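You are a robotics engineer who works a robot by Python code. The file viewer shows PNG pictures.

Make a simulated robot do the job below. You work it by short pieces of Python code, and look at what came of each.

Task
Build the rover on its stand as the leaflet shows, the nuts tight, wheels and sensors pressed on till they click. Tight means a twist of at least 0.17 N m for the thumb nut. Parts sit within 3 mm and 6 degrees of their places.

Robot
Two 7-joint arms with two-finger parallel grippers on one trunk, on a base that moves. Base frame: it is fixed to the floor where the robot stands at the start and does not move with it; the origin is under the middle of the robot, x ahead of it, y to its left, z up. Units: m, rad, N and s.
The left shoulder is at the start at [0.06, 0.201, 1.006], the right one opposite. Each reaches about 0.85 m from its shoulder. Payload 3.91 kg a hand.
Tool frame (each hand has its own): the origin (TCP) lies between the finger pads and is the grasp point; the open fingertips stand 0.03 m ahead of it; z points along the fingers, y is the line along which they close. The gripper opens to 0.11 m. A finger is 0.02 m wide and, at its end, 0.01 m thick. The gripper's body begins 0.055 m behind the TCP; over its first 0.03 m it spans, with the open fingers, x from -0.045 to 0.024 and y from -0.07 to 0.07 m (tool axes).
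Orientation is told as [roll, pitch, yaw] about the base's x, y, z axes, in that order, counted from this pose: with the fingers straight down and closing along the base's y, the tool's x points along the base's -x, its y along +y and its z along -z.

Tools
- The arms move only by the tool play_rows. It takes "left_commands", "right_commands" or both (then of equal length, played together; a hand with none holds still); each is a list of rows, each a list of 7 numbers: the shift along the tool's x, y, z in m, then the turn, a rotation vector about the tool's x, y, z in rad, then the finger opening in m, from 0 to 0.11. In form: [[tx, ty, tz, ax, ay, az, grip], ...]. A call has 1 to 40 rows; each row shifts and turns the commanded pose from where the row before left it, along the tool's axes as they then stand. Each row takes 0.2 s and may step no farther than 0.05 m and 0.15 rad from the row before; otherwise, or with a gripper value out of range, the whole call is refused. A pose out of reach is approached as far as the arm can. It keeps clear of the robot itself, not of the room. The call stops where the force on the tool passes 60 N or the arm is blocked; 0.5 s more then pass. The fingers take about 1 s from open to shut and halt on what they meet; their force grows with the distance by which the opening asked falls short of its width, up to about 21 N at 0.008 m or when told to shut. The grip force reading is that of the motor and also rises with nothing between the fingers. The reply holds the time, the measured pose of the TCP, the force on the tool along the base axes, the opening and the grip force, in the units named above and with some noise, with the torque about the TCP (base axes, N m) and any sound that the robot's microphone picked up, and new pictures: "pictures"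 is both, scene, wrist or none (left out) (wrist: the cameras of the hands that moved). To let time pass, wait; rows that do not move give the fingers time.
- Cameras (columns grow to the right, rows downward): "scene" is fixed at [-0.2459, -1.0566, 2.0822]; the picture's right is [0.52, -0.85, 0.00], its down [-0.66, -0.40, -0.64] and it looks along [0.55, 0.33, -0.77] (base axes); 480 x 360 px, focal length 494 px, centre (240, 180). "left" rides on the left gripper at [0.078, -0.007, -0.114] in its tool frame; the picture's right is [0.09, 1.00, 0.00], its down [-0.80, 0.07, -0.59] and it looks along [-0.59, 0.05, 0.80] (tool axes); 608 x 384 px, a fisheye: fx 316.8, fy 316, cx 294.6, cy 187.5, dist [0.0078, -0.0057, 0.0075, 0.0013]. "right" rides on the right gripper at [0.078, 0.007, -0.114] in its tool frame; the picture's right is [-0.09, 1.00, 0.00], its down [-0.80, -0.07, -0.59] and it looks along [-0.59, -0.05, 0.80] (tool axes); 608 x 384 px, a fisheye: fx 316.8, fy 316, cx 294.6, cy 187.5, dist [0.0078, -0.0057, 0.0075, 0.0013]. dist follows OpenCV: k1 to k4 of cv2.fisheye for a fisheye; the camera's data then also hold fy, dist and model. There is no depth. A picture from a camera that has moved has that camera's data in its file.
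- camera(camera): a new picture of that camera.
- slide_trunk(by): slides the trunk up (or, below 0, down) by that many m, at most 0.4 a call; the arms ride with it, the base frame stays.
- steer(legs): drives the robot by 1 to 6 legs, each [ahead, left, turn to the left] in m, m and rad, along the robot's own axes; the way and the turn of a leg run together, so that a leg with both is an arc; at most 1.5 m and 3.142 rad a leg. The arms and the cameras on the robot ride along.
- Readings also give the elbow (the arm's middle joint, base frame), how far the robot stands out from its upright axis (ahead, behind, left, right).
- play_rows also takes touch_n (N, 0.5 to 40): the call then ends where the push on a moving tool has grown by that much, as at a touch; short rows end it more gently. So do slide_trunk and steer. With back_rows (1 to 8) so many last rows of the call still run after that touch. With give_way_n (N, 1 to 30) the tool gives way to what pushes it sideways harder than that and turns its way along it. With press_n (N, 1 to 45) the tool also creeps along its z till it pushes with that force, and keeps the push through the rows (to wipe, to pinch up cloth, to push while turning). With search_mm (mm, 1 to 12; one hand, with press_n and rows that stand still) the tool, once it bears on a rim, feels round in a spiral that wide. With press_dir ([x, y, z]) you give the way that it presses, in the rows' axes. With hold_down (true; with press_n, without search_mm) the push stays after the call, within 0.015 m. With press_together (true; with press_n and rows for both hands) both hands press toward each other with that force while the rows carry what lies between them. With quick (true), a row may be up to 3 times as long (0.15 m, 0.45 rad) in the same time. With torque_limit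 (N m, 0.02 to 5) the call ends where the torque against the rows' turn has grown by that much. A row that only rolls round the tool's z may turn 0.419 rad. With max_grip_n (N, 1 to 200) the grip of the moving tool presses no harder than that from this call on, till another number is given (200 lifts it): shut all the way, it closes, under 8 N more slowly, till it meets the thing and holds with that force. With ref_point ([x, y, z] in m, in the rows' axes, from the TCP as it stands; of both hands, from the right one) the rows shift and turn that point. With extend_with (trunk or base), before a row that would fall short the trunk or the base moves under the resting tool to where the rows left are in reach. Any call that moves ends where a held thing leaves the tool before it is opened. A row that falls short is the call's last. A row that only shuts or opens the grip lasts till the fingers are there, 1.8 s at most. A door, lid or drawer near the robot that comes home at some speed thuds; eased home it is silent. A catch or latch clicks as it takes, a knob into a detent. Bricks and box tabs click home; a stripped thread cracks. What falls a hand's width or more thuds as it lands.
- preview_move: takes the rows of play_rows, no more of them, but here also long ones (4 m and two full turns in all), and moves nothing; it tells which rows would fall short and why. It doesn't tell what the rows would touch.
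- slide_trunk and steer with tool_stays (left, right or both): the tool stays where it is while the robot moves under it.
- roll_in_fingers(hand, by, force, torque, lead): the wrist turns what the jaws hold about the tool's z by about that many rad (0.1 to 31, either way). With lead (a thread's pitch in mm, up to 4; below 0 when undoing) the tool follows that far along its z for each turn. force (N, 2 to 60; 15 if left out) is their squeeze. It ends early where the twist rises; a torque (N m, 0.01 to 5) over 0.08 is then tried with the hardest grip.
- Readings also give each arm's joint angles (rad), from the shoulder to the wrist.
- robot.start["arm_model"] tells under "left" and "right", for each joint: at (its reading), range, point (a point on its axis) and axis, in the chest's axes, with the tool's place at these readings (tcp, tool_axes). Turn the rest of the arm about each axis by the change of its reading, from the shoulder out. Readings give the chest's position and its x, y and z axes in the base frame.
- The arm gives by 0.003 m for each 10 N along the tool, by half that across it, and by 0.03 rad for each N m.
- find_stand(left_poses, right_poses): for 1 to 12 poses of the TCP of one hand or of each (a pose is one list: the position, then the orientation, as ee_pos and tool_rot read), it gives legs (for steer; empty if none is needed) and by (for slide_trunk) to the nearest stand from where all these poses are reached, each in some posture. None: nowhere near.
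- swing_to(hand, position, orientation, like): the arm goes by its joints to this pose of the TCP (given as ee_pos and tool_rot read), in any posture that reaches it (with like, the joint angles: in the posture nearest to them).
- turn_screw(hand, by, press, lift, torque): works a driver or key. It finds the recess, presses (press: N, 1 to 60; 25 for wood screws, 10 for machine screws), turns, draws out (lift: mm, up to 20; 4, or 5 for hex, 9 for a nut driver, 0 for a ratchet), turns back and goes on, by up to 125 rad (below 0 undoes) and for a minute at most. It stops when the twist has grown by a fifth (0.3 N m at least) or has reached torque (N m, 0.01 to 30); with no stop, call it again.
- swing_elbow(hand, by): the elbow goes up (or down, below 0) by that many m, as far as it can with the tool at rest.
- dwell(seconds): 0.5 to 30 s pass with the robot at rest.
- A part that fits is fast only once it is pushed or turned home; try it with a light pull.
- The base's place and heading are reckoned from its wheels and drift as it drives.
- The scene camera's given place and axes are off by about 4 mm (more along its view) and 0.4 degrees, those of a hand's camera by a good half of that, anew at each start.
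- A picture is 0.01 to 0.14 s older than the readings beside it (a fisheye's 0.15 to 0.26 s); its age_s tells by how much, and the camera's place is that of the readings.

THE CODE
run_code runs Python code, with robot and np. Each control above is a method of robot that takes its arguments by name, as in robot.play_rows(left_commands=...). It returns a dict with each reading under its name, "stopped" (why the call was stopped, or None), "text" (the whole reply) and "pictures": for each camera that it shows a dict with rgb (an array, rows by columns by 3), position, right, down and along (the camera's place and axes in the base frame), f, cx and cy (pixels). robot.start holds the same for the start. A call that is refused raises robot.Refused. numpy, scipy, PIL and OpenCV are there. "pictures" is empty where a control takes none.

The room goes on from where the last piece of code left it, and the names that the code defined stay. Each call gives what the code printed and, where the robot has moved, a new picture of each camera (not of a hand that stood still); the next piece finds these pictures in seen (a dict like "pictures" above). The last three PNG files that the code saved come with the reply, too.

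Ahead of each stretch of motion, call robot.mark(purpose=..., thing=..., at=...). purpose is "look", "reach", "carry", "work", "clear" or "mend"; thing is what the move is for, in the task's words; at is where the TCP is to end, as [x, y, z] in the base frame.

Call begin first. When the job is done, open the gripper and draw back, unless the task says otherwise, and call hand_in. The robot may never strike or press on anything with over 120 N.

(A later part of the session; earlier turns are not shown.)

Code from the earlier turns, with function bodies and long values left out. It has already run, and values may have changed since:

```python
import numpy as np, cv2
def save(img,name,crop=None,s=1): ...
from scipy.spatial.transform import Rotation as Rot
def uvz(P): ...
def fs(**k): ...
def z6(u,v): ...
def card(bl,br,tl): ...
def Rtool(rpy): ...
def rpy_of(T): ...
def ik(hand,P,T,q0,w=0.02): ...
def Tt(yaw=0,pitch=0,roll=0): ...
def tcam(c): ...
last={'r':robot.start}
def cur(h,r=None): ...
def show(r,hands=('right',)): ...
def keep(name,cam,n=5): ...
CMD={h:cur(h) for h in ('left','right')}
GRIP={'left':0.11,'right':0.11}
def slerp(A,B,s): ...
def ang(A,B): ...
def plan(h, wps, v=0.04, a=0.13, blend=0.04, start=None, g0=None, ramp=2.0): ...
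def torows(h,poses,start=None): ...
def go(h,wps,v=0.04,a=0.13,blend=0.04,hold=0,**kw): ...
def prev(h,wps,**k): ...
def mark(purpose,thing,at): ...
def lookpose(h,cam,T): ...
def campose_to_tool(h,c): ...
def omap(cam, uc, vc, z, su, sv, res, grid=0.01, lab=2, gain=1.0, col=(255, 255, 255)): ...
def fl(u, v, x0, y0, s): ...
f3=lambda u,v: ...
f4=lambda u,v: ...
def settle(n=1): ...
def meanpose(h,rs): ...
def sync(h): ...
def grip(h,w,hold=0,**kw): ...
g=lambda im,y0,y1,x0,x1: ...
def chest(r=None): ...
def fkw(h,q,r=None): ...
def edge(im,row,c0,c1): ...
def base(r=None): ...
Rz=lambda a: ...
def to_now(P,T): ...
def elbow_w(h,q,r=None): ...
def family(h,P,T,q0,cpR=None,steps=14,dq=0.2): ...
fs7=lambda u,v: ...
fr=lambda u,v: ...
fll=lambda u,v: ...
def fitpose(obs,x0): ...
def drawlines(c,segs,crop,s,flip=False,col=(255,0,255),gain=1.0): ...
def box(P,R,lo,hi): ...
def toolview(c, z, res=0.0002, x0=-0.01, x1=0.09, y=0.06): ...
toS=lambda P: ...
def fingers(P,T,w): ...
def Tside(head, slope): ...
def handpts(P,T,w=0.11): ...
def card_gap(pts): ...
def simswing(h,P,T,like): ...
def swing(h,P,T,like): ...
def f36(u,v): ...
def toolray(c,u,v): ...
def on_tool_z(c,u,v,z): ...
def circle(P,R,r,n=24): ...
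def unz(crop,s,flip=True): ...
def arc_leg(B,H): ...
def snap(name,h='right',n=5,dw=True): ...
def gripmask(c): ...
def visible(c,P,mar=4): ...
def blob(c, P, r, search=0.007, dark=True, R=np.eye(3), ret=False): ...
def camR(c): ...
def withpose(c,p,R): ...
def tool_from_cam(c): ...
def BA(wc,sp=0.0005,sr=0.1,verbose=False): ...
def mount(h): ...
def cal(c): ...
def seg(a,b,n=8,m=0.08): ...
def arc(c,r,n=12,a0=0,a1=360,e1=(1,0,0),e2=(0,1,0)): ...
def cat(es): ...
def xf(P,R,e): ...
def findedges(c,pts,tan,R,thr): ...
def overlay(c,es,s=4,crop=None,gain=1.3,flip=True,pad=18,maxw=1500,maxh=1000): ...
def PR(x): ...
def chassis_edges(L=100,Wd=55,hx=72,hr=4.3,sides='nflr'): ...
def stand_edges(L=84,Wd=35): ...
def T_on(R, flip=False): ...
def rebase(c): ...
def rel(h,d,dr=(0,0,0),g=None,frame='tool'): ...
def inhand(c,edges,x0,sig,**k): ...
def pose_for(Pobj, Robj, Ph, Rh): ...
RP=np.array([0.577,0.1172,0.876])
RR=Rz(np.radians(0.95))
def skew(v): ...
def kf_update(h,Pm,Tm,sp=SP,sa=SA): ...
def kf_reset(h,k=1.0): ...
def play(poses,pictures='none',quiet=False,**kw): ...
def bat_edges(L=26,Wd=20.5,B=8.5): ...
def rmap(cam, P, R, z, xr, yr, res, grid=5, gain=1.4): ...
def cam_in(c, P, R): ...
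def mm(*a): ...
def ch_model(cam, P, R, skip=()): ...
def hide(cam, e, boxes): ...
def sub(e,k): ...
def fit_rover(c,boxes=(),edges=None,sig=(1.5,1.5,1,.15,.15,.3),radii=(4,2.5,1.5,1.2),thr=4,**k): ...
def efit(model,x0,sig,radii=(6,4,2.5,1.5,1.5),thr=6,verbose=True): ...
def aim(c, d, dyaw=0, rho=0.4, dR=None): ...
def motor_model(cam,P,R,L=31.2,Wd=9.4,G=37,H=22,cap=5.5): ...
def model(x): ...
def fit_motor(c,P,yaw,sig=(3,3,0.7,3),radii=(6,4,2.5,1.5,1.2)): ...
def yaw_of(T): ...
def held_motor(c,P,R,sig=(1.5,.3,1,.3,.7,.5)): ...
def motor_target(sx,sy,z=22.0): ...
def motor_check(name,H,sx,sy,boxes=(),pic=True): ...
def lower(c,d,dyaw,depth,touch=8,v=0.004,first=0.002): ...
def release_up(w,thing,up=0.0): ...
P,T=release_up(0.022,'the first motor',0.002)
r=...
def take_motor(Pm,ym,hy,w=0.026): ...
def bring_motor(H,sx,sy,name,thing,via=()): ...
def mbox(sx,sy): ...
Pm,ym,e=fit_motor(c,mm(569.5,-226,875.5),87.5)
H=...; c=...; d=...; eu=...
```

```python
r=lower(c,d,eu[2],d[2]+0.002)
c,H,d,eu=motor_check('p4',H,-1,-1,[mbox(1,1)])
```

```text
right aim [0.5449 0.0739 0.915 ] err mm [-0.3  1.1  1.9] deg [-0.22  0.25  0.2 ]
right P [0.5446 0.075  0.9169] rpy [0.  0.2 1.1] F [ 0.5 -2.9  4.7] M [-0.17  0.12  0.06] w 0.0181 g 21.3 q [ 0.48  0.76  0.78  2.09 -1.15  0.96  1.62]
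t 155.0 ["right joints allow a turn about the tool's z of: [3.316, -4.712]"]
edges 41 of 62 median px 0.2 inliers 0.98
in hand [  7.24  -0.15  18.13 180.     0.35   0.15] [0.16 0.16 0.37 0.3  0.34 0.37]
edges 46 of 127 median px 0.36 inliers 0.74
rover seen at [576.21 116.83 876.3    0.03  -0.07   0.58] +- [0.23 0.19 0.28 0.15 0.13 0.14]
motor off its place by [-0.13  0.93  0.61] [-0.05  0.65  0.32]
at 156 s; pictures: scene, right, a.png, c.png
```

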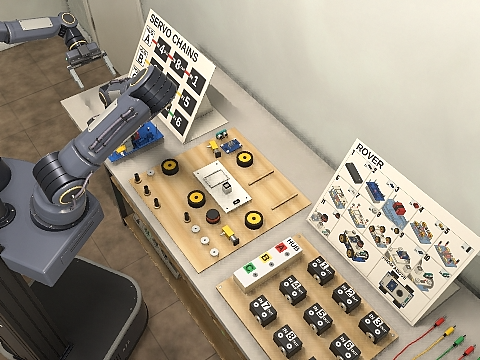

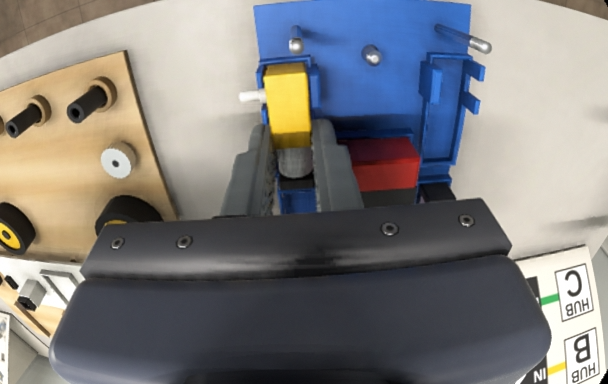

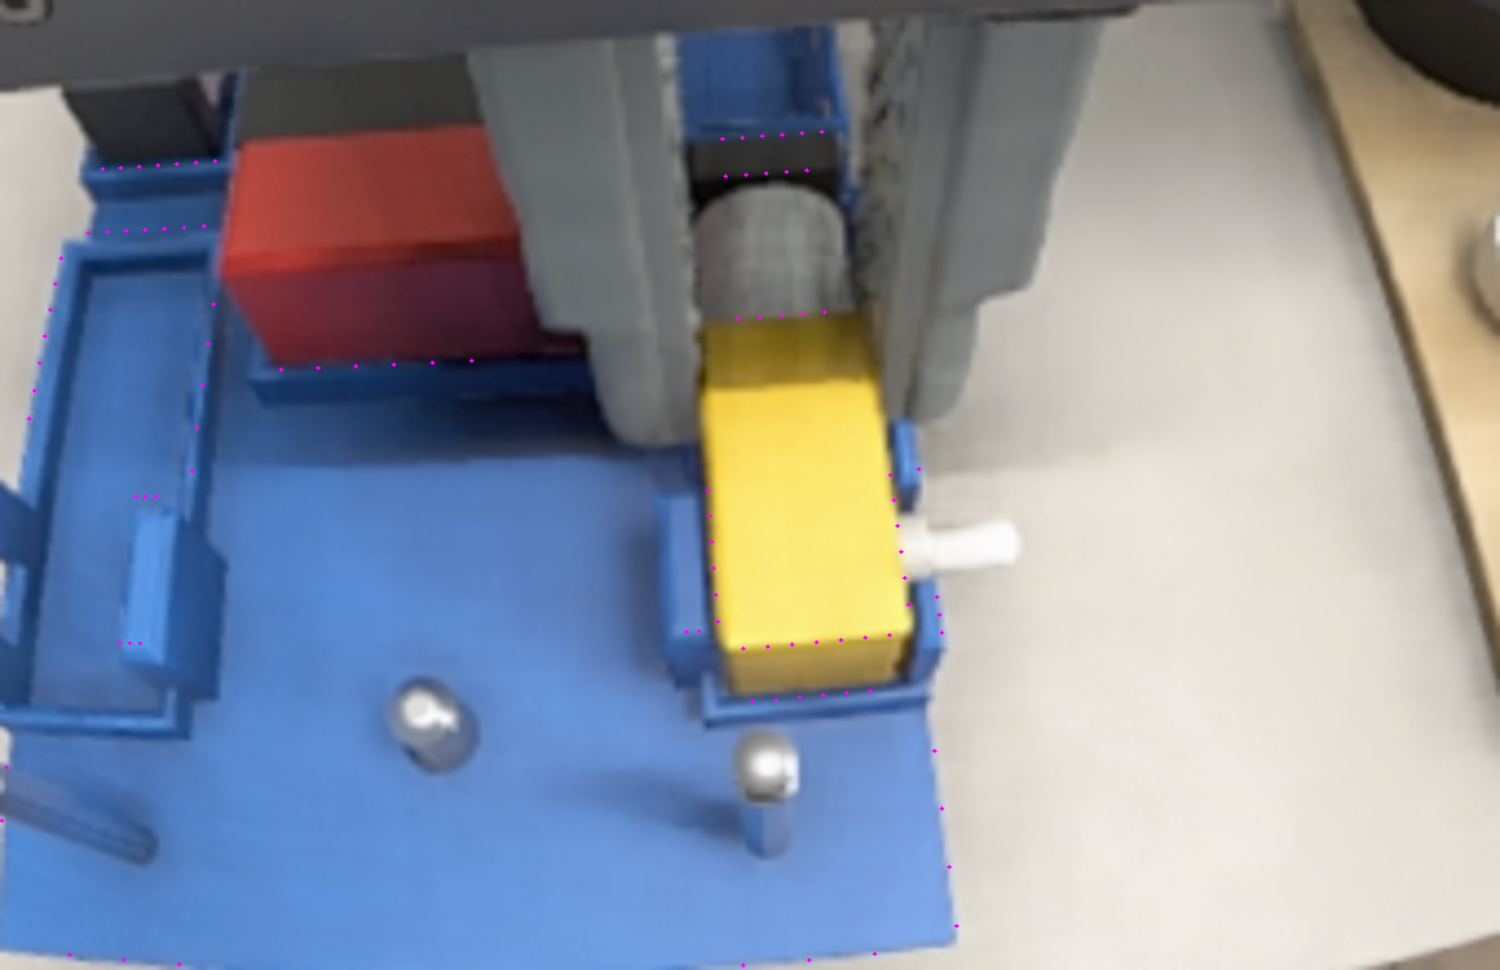

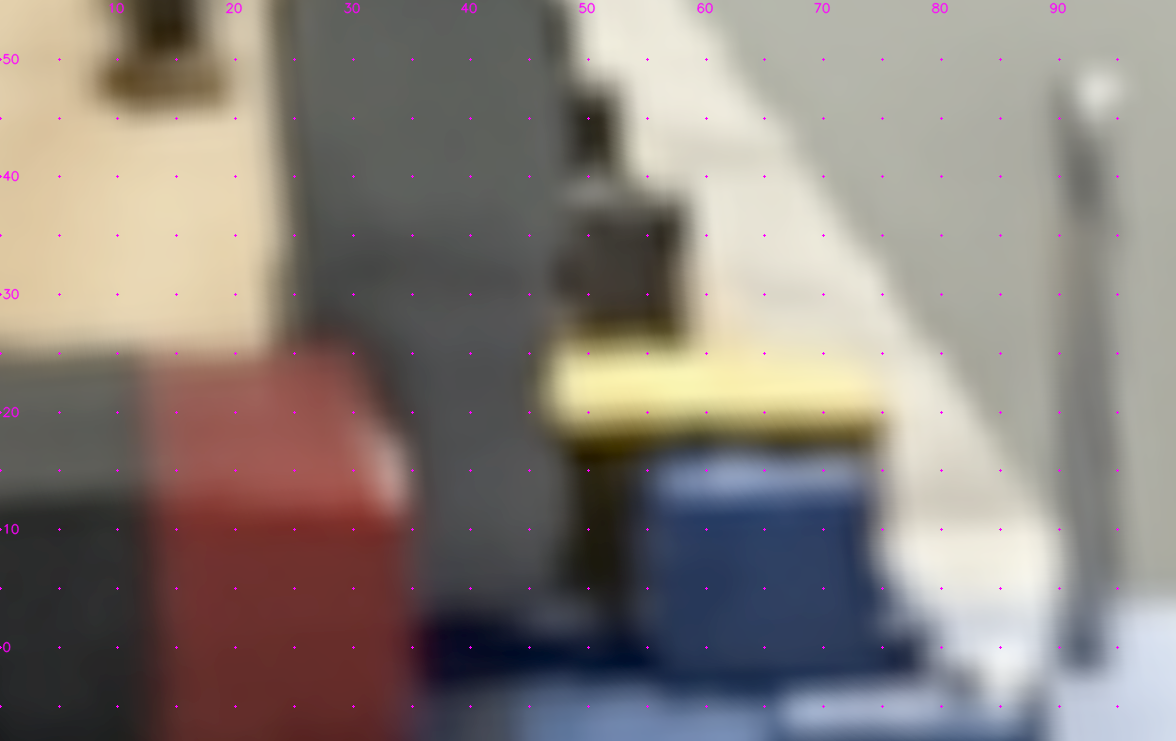

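```python
def about(C,yaw,pitch,dist=0.032):
    T=Tt(yaw,pitch); return np.array(C)-dist*T[:,2],T
def roll_path(C0,C1,yaw0,yaw1,p0,p1,g,lift,n=15):
    out=[]; tt=np.linspace(0,n,400); sp=np.minimum(1,np.minimum(tt,n-tt)/3)+1e-6; s=np.cumsum(sp); s=(s-s[0])/(s[-1]-s[0])
    for k in range(1,n+1):
        u=np.interp(k,tt,s); hgt=lift*min(1,k/2.5,(n-k)/2.5)
        out.append((*about(np.array(C0)+u*(np.array(C1)-C0)+[0,0,hgt],yaw0+u*(yaw1-yaw0),p0+u*(p1-p0)),g))
    return out
C=mm(631.2,-401.5,864.5)
Pa,Ta=about(C,0,-45,0.062); P,T=CMD['right']
wp=[(P+[0,0,0.075],T,0.03),([0.57,-0.2,1.0],Tt(0,-20),0.074),(Pa+[0,0,0.045],Ta),(Pa,Ta)]
ps=plan('right',wp,v=0.05,a=0.15)+roll_path(C,C,0,0,-45,45,0.0,0.01,8)+roll_path(C,C,0,0,45,-45,0.07,0.005,8)
print(len(ps),robot.preview_move(right_commands=torows('right',ps)[:40])['text'])
```

```text
30 every row is in reach
at 156 s; pictures: scene
```

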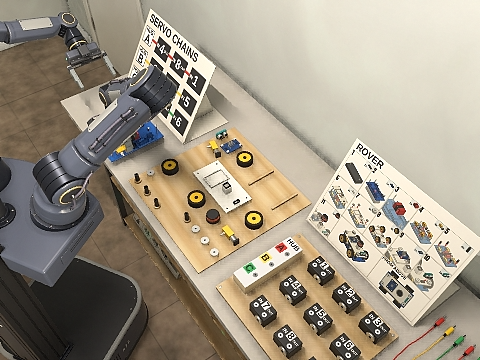

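```python
P,T=release_up(0.022,'the second motor',0.001)
mark('reach','the third motor',about(C,0,-45)[0])
wp=[(P+[0,0,0.075],T,0.024),([0.58,-0.2,1.0],Tt(0,-18),0.074),(Pa+[0,0,0.045],Ta),(Pa,Ta)]
r=go('right',wp,v=0.04,blend=0.03); print(uvz(r['right_elbow']))
snap('mo4'); c=cal('mo4')
Pm,ym,e=fit_motor(c,mm(631.2,-401.5,875.3),89.8)
save(overlay(c,[e],4,crop=(110,0,490,230)),'a.png')
```

```text
right aim [ 0.5874 -0.4015  0.9083] err mm [0.5 1.1 0.2] deg [ 0.16  0.25 -0.19]
right P [ 0.5879 -0.4004  0.9085] rpy [  0.2 -44.7  -0.3] F [ 0.6  0.1 -0.5] M [-0.01 -0.01 -0.01] w 0.0737 g 0.1 q [ 1.1   0.46 -0.59  2.13  1.86  0.92 -2.68]
t 162.0 ["right joints allow a turn about the tool's z of: [5.76, -0.349]"]
[ 0.4646 -0.2902  1.344 ]
edges 51 of 64 median px 0.22 inliers 0.92
motor [ 633.73 -400.98  877.29   88.84] [0.6  0.1  0.2  0.77]
at 163 s; pictures: scene, right, a.png
```

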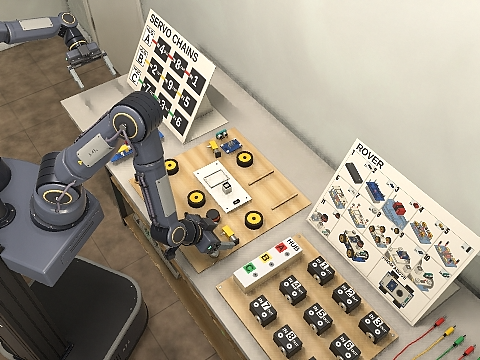

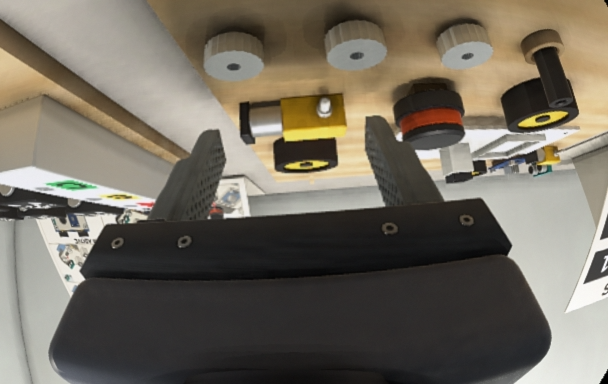

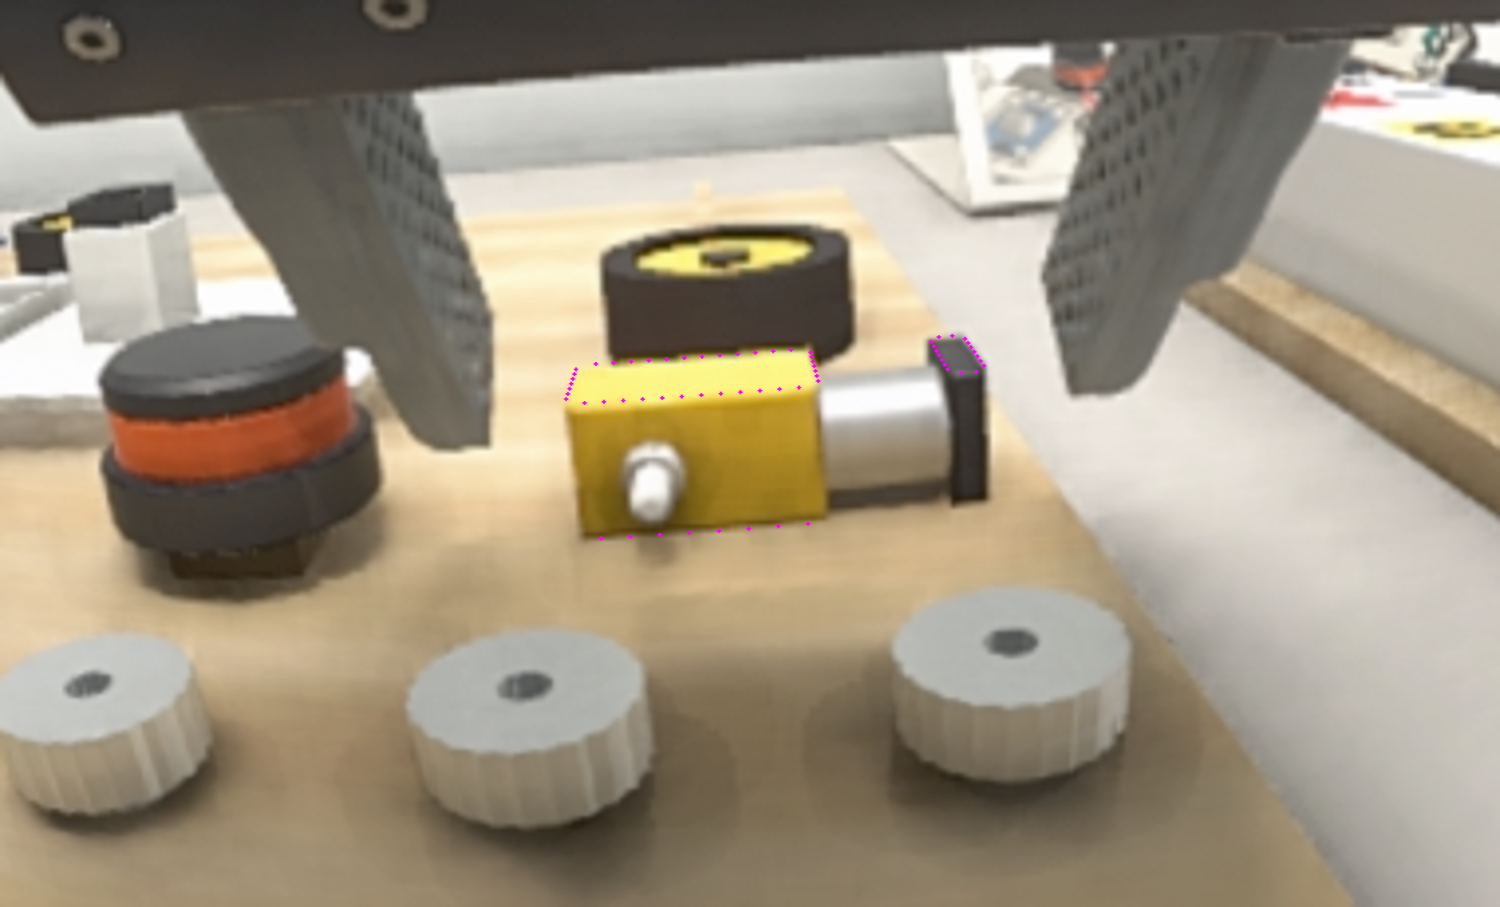

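```python
C=mm(632.8,-401,865.6); yw=-0.7
Pg,Tg=about(C,yw,-45)
r=go('right',[(Pg,Tg,0.072)],v=0.012)
r=grip('right',0.0)
if 0.059<r['right_width']<0.064:
    mark('work','the third motor',about(C,yw,45)[0])
    C1=C+[0,0,-0.0016+0.0006]
    r=play({'right':roll_path(C,C1,yw,yw,-45,45,0.0,0.010)}); print(uvz(r['right_elbow']))
    snap('f1'); c=cal('f1'); show(last['r'])
    save(drawlines(c,[],(110,0,490,230),3.5,True,gain=1.2),'a.png')
```

```text
right aim [ 0.6102 -0.4007  0.8882] err mm [0.9 0.8 0.5] deg [ 0.04  0.02 -0.01]
right P [ 0.611  -0.4     0.8887] rpy [  0.1 -45.   -0.7] F [ 0.4 -0.4 -0.7] M [-0.01 -0.    0.02] w 0.072 g 0.0 q [ 1.07  0.54 -0.56  2.08  1.96  0.9  -2.7 ]
t 164.0 ["right joints allow a turn about the tool's z of: [5.934, -0.349]"]
right aim [ 0.6103 -0.4007  0.8883] err mm [0.7 0.8 0.3] deg [ 0.13  0.25 -0.05]
right P [ 0.611  -0.3999  0.8886] rpy [  0.2 -44.7  -0.9] F [ 0.8 -0.1  0.7] M [-0.04 -0.03 -0.03] w 0.0611 g 20.7 q [ 1.07  0.54 -0.56  2.08  1.96  0.89 -2.7 ]
t 165.0 ["right joints allow a turn about the tool's z of: [5.934, -0.349]"]
right aim [ 0.6554 -0.4013  0.8872] err mm [-0.8  1.9  0.3] deg [ 0.08  0.09 -0.07]
right P [ 0.6546 -0.3993  0.8875] rpy [ 0.1 45.1 -0.7] F [0.1 0.4 0. ] M [-0.04  0.    0.  ] w 0.0611 g 20.2 q [ 0.63  1.17 -1.09  0.92  0.34  1.68 -0.75]
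t 168.4 ["right joints allow a turn about the tool's z of: [4.014, -2.618]"]
[ 0.6167 -0.1881  1.1673]
right P [ 0.6547 -0.3993  0.8875] rpy [ 0.3 44.9 -0.7] F [ 0.1  0.  -0.7] M [-0.01 -0.    0.02] w 0.0611 g 21.2 q [ 0.63  1.17 -1.09  0.92  0.34  1.68 -0.75]
t 168.9 []
at 169 s; pictures: scene, right, a.png
```

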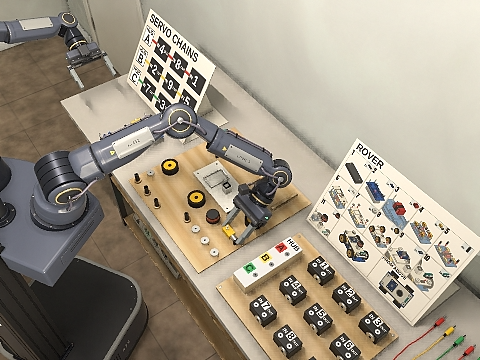

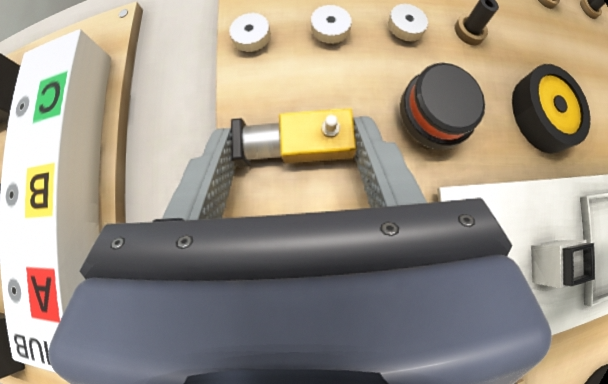

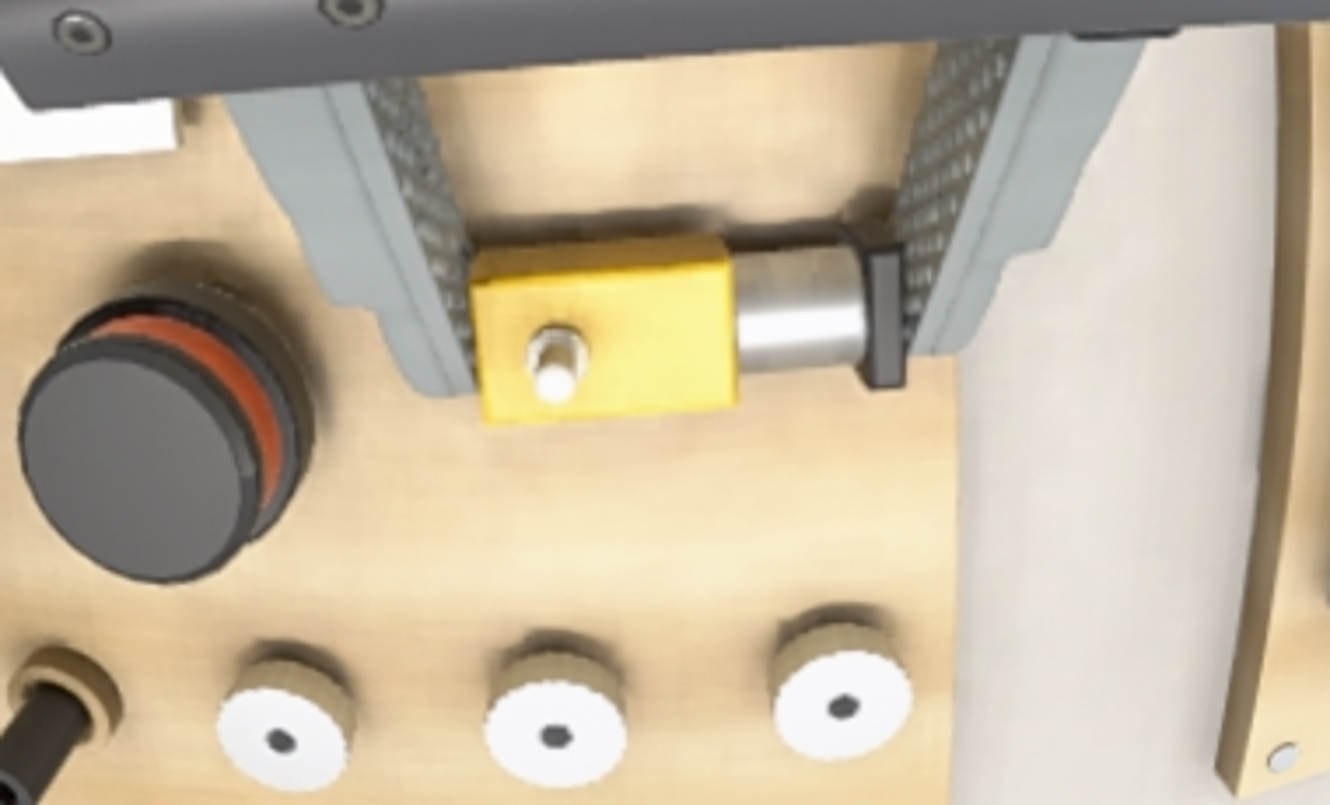

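```python
grip('right',0.072,quiet=True)
C2=C+[-0.0003,0,-0.0012]
r=play({'right':roll_path(C1,C2,yw,yw,45,-45,0.072,0.006)})
snap('f2',n=3); c=cal('f2')
save(drawlines(c,[],(110,0,490,230),3.5,True,gain=1.2),'a.png')
def side_edges(): # the motor on its side, in its own axes (top middle)
    return cat([seg(mm(-6.2,9.4,zz),mm(31,9.4,zz),10) for zz in (0,-22)]+[seg(mm(-6.2,-9.4,-22),mm(31,-9.4,-22),10)]+[seg(mm(xx,-9.4,-22),mm(xx,9.4,-22),6) for xx in (31,-6.2,-31)])
Rside=Rz(np.radians(90+yw))@Rot.from_rotvec([np.pi/2,0,0]).as_matrix()
x,sd=efit(lambda x:[(c,xf(x[:3]*1e-3+Rz(np.radians(x[3]))@Rside@mm(0,0,11),Rz(np.radians(x[3]))@Rside,side_edges()))],np.r_[C2*1e3,0],[2,2,1.5,1.5]); print(x,sd,c['T'].T@(x[:3]*1e-3-c['P'])*1e3)
```

```text
right aim [ 0.6099 -0.4007  0.887 ] err mm [1.5 1.5 1. ] deg [-0.12 -0.03  0.23]
right P [ 0.6114 -0.3993  0.888 ] rpy [ -0.2 -45.   -0.3] F [-0.7  0.3  0.9] M [-0.01  0.02 -0.01] w 0.0721 g 0.1 q [ 1.18  0.51 -0.42  2.08  1.95  0.84 -2.75]
t 173.2 ["right joints allow a turn about the tool's z of: [5.934, -0.349]"]
edges 41 of 48 median px 0.21 inliers 0.88
[ 637.1774 -399.3736  865.1924   -0.5235] [0.461  0.1385 0.1817 0.8432] [-2.7324  1.0376 34.8267]
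at 174 s; pictures: scene, right, a.png
```

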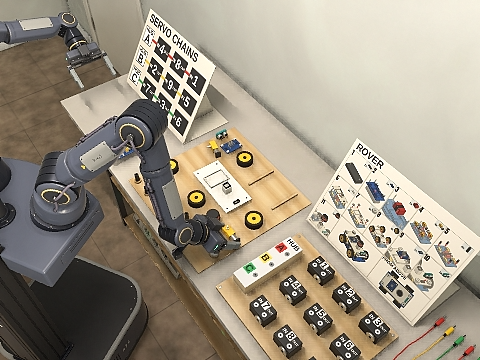

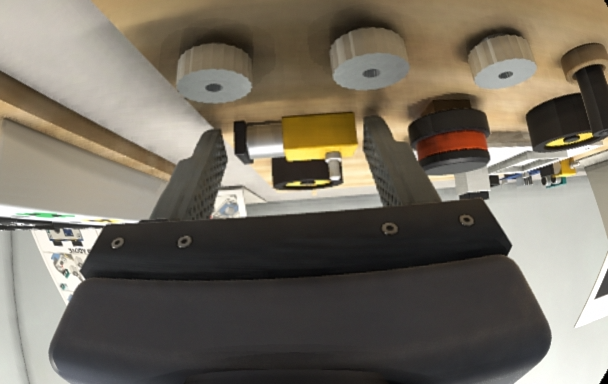

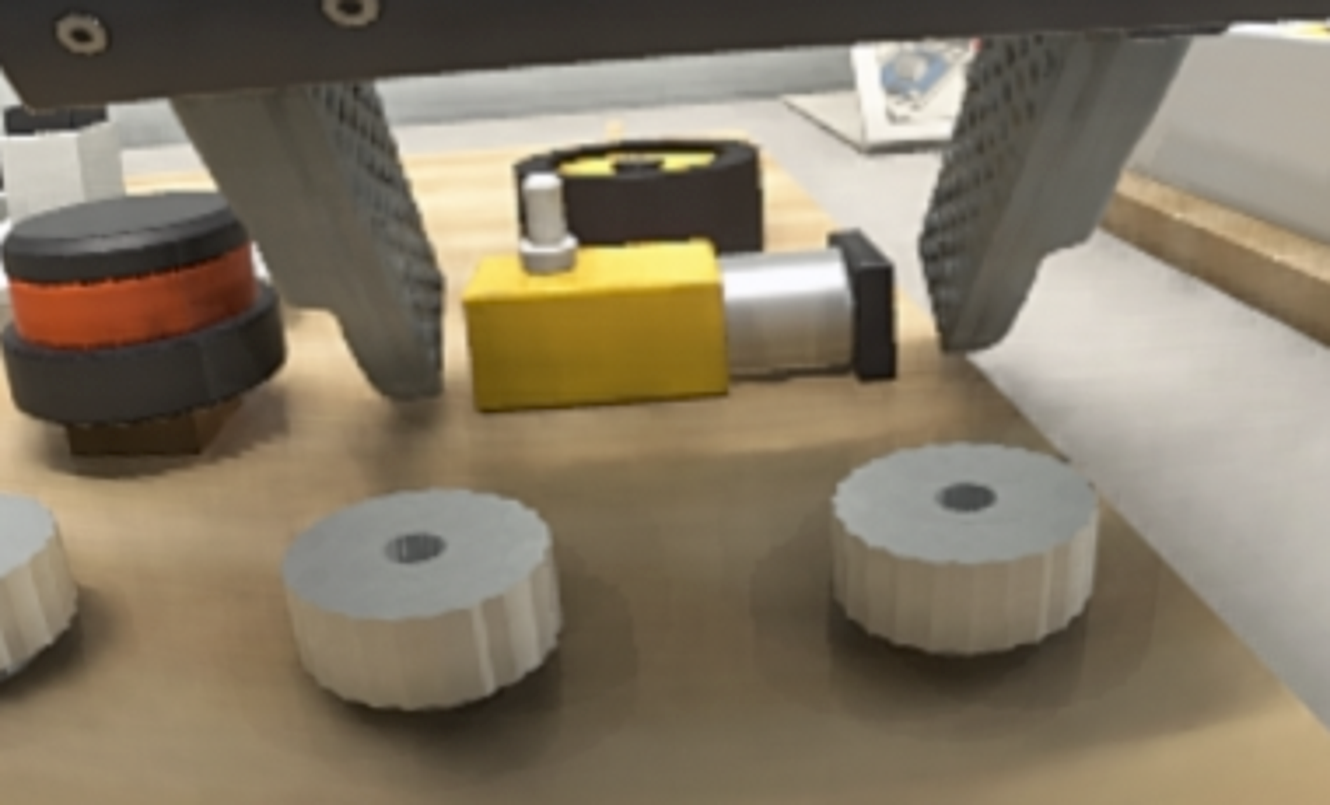

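```python
C2=C2+[0.003,0.001,0]
play({'right':[(*about(C2,yw,-45),0.068),(*about(C2,yw,-45),0.0)]})
if 0.059<last['r']['right_width']<0.064:
    C3=np.array([C2[0],C2[1],C[2]+0.0015])
    r=play({'right':roll_path(C2,C3,yw,yw,-45,45,0.0,0.010)})
    grip('right',0.072,quiet=True)
    P,T=CMD['right']
    mark('reach','the third motor',C3+[0,-0.007,0.03])
    r=go('right',[(P+[0.005,0,0.035],Tt(yw+10,30),0.06),(C3+[0,-0.007,0.064],Tt(90+yw),0.036)],v=0.03,a=0.145,blend=0.015); print(uvz(r['right_elbow']))
    snap('mo5'); c=cal('mo5')
    Pm,ym,e=fit_motor(c,np.r_[C3[:2],0.8753],90+yw)
    save(overlay(c,[e],4,crop=(110,0,490,230)),'a.png')
```

```text
right aim [ 0.6129 -0.3997  0.887 ] err mm [0.1 1.8 0.6] deg [-0.08  0.2  -0.01]
right P [ 0.613  -0.3979  0.8876] rpy [ -0.1 -44.8  -0.6] F [ 0.1 -0.6 -0.7] M [0.01 0.04 0.  ] w 0.0609 g 20.5 q [ 1.18  0.51 -0.42  2.08  1.96  0.83 -2.74]
t 174.8 ["right joints allow a turn about the tool's z of: [6.283, -0.349]"]
right aim [ 0.6581 -0.4003  0.8897] err mm [0.7 1.1 0.2] deg [ 0.2  -0.03 -0.14]
right P [ 0.6589 -0.3992  0.8899] rpy [ 0.3 45.  -0.6] F [ 0.3 -0.3 -1.2] M [-0.01 -0.    0.04] w 0.0609 g 20.7 q [ 0.66  1.13 -0.98  0.91  0.25  1.68 -0.7 ]
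t 178.3 ["right joints allow a turn about the tool's z of: [4.014, -2.618]"]
right aim [ 0.6355 -0.407   0.9311] err mm [ 0.3  1.4 -0.3] deg [0.12 0.11 0.19]
right P [ 0.6358 -0.4056  0.9308] rpy [ 0.1 -0.1 89.5] F [-0.2 -0.2  0. ] M [0.04 0.01 0.  ] w 0.0363 g 0.0 q [ 0.77  0.45 -0.56  1.64  0.18  0.79 -2.37]
t 182.7 ["right joints allow a turn about the tool's z of: [6.109, -1.571]"]
[ 0.4843 -0.2491  1.3569]
edges 61 of 62 median px 0.25 inliers 0.95
motor [ 636.68 -398.26  875.12   87.85] [0.09 0.19 0.44 0.27]
at 183 s; pictures: scene, right, a.png
```

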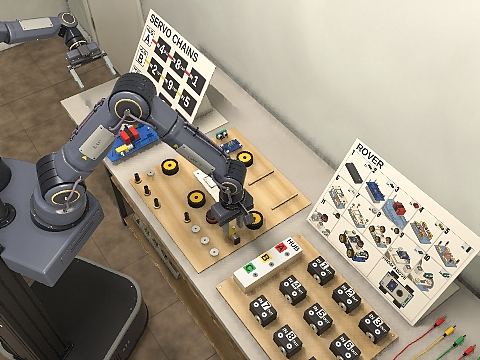

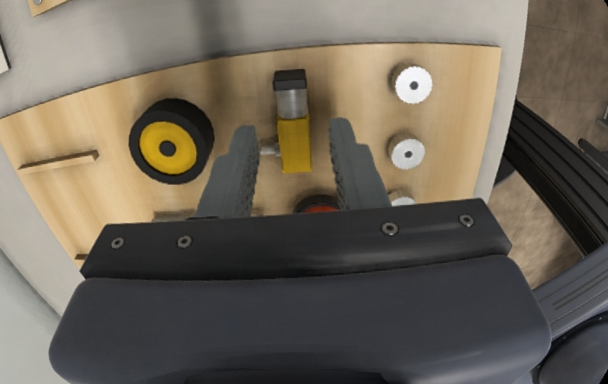

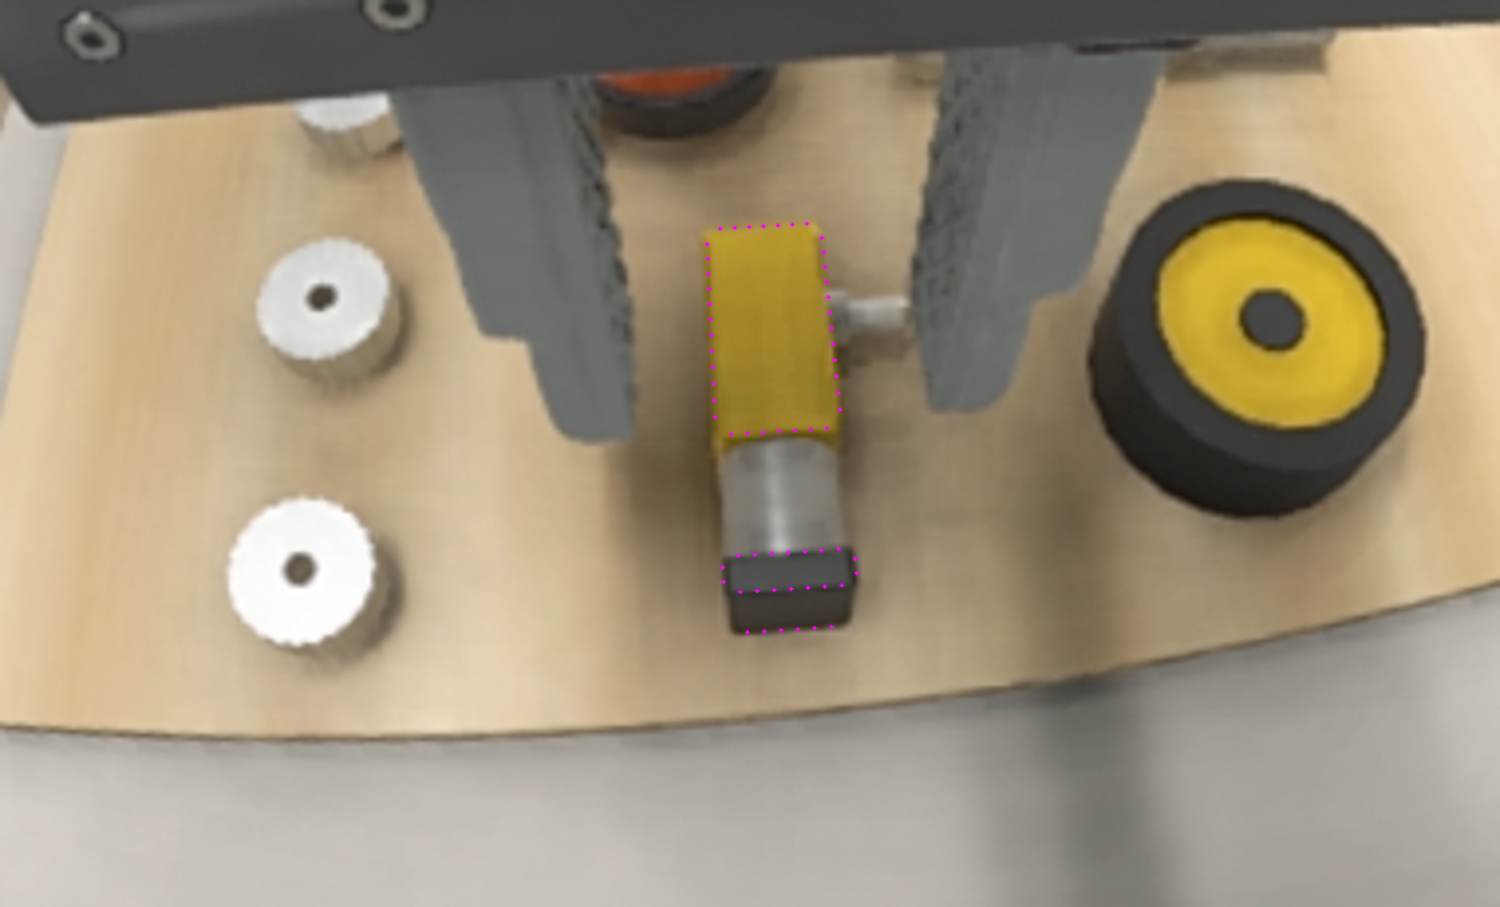

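```python
def motor_target(sx,sy,z=22.0): return RP+RR@mm(sx*39.0,sy*42.5,z),RR@Rz(0 if sx>0 else np.pi)
H=take_motor(Pm,ym,ym)
if H:
    bring_motor(H,1,-1,'p5','the third motor',via=[([0.63,-0.15,0.99],Tt(40))])
    c,H,d,eu=motor_check('p5',H,1,-1,[mbox(1,1),mbox(-1,-1)])
```

```text
edges 43 of 62 median px 0.32 inliers 0.86
motor [ 636.7  -399.19  875.48   87.96] [0.11 0.27 0.62 0.24]
motor in tool [-5.5  1.2 18.8] force [-0.2, -0.1, -0.5]
right aim [ 0.6365 -0.4053  0.8946] err mm [ 1.1  1.3 -1.2] deg [-0.05  0.06 -0.07]
right P [ 0.6376 -0.404   0.8934] rpy [ 0.1  0.1 87.8] F [-1.  -0.5 -0.3] M [ 0.01 -0.05 -0.01] w 0.018 g 20.9 q [ 0.81  0.53 -0.52  1.64  0.22  0.7  -2.37]
t 186.0 ["right joints allow a turn about the tool's z of: [5.934, -1.571]"]
right aim [0.6104 0.0746 0.9398] err mm [ 2.3  0.4 -0.9] deg [ 0.06 -0.06  0.03]
right P [0.6126 0.075  0.9389] rpy [ 0.1 -0.1  0.7] F [0.  0.4 0. ] M [-0.01 -0.04  0.04] w 0.018 g 21.1 q [-0.6   0.73 -0.73  1.89  0.18  0.68  0.4 ]
t 190.8 ["right joints allow a turn about the tool's z of: [3.316, -4.363]"]
edges 28 of 62 median px 0.17 inliers 0.96
in hand [ -5.73  -0.06  18.27 179.98  -0.35 179.79] [0.27 0.15 0.64 0.3  0.37 0.28]
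edges 50 of 119 median px 0.3 inliers 0.88
rover seen at [576.03 117.05 875.56  -0.01  -0.04   1.  ] +- [0.13 0.15 0.35 0.14 0.13 0.1 ]
motor off its place by [ 2.44 -0.58 23.5 ] [ 0.03  0.35 -0.13]
at 191 s; pictures: scene, right, a.png, c.png
```

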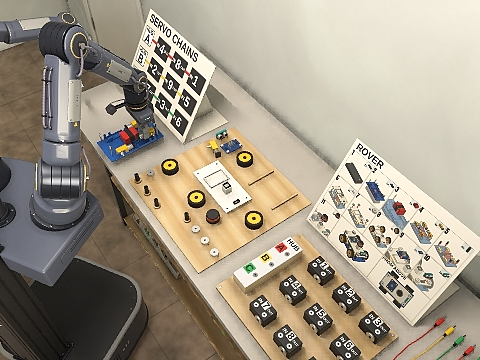

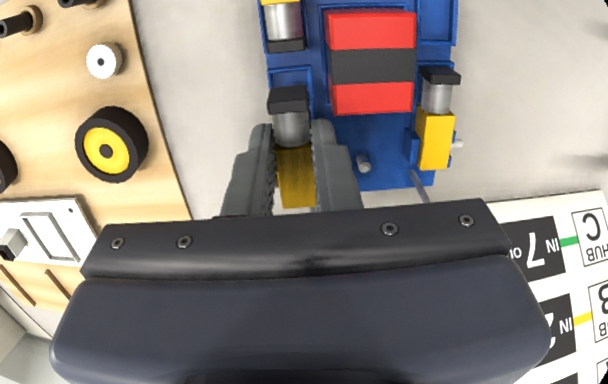

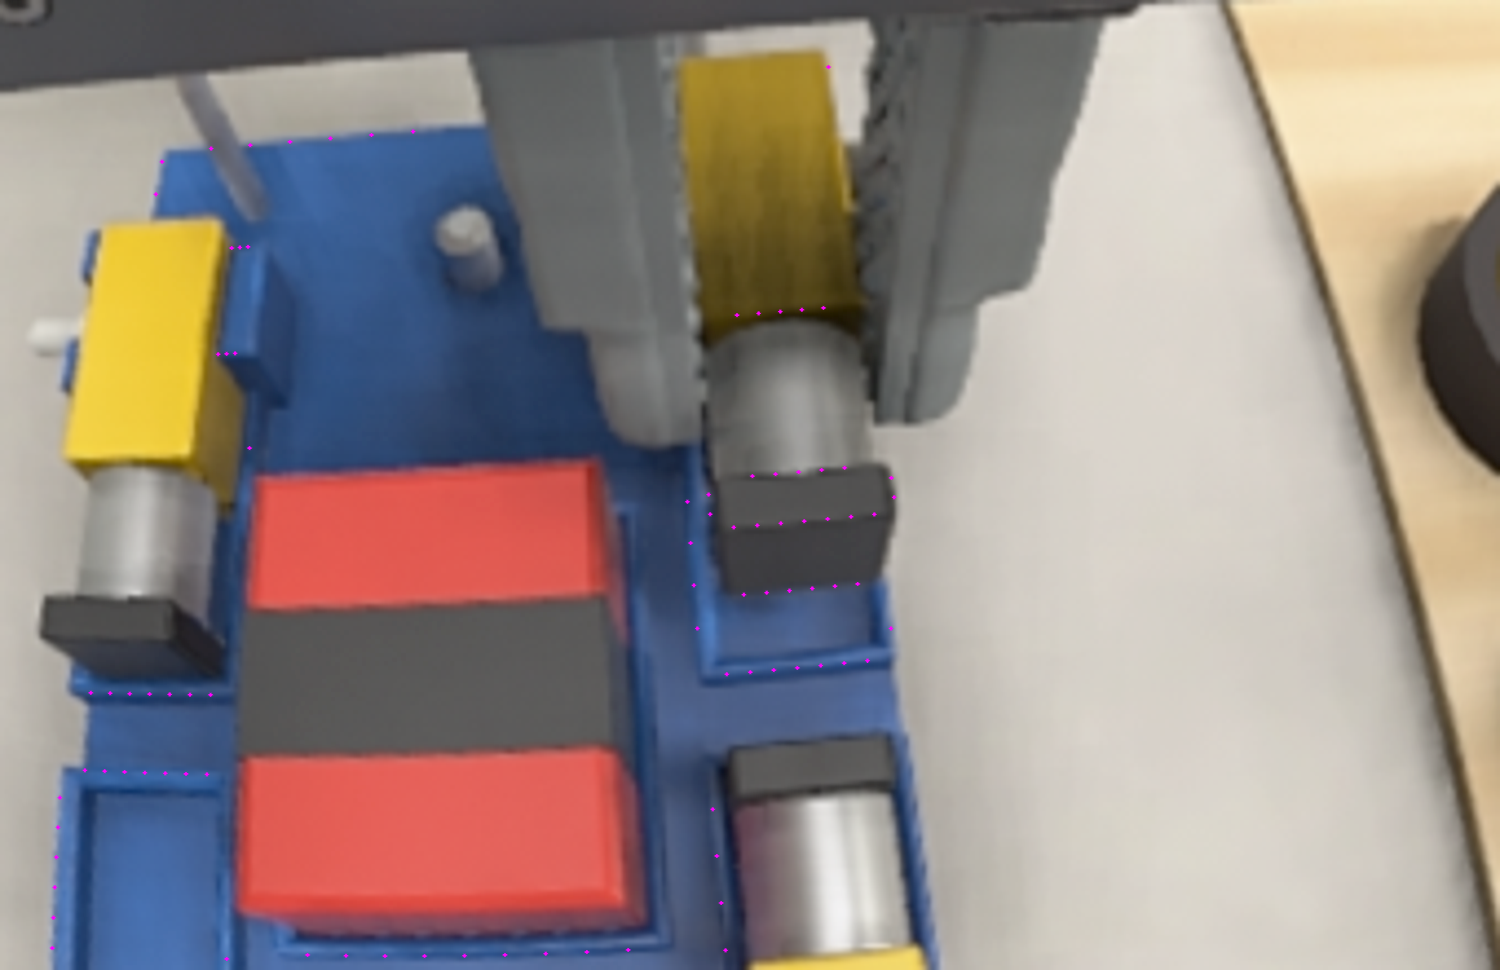

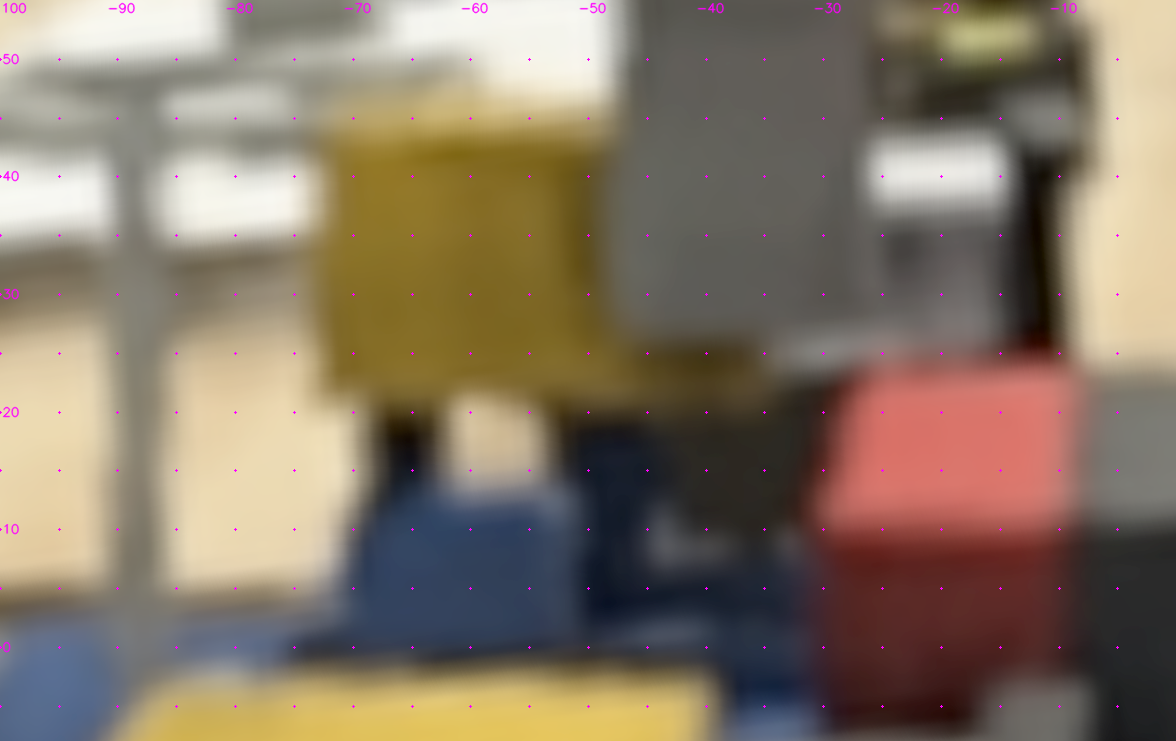

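```python
r=lower(c,d,eu[2],d[2]+0.002,first=0.0025)
c,H,d,eu=motor_check('p6',H,1,-1,[mbox(1,1),mbox(-1,-1)])
```

```text
right aim [0.6092 0.0751 0.914 ] err mm [ 0.6 -0.3  1.2] deg [ 0.09 -0.09 -0.23]
STOPPED: stopped in row 9 (right hand): the force on the tool changed by as much as was asked; the commanded pose now lies on the row's line, as far along as the tool got
right P [0.6099 0.0748 0.9152] rpy [ 0.1 -0.1  0.5] F [-0.1  0.8  0.4] M [ 0.04 -0.    0.01] w 0.018 g 21.0 q [-0.56  0.77 -0.69  1.9   0.2   0.61  0.39]
t 193.7 ["right joints allow a turn about the tool's z of: [3.316, -4.363]", "stopped in row 9 (right hand): the force on the tool changed by as much as was asked; the commanded pose now lies on the row's line, as far along as the tool got"]
edges 24 of 62 median px 0.18 inliers 0.96
in hand [ -5.97  -0.31  18.55 179.97   0.19 179.41] [0.28 0.22 0.69 0.3  0.38 0.39]
edges 40 of 126 median px 0.28 inliers 1.0
rover seen at [576.77 115.91 875.88   0.07   0.06   0.68] +- [0.11 0.13 0.31 0.14 0.14 0.12]
motor off its place by [-0.35  0.56 -1.08] [-0.02 -0.33  0.45]
at 194 s; pictures: scene, right, a.png, c.png
```

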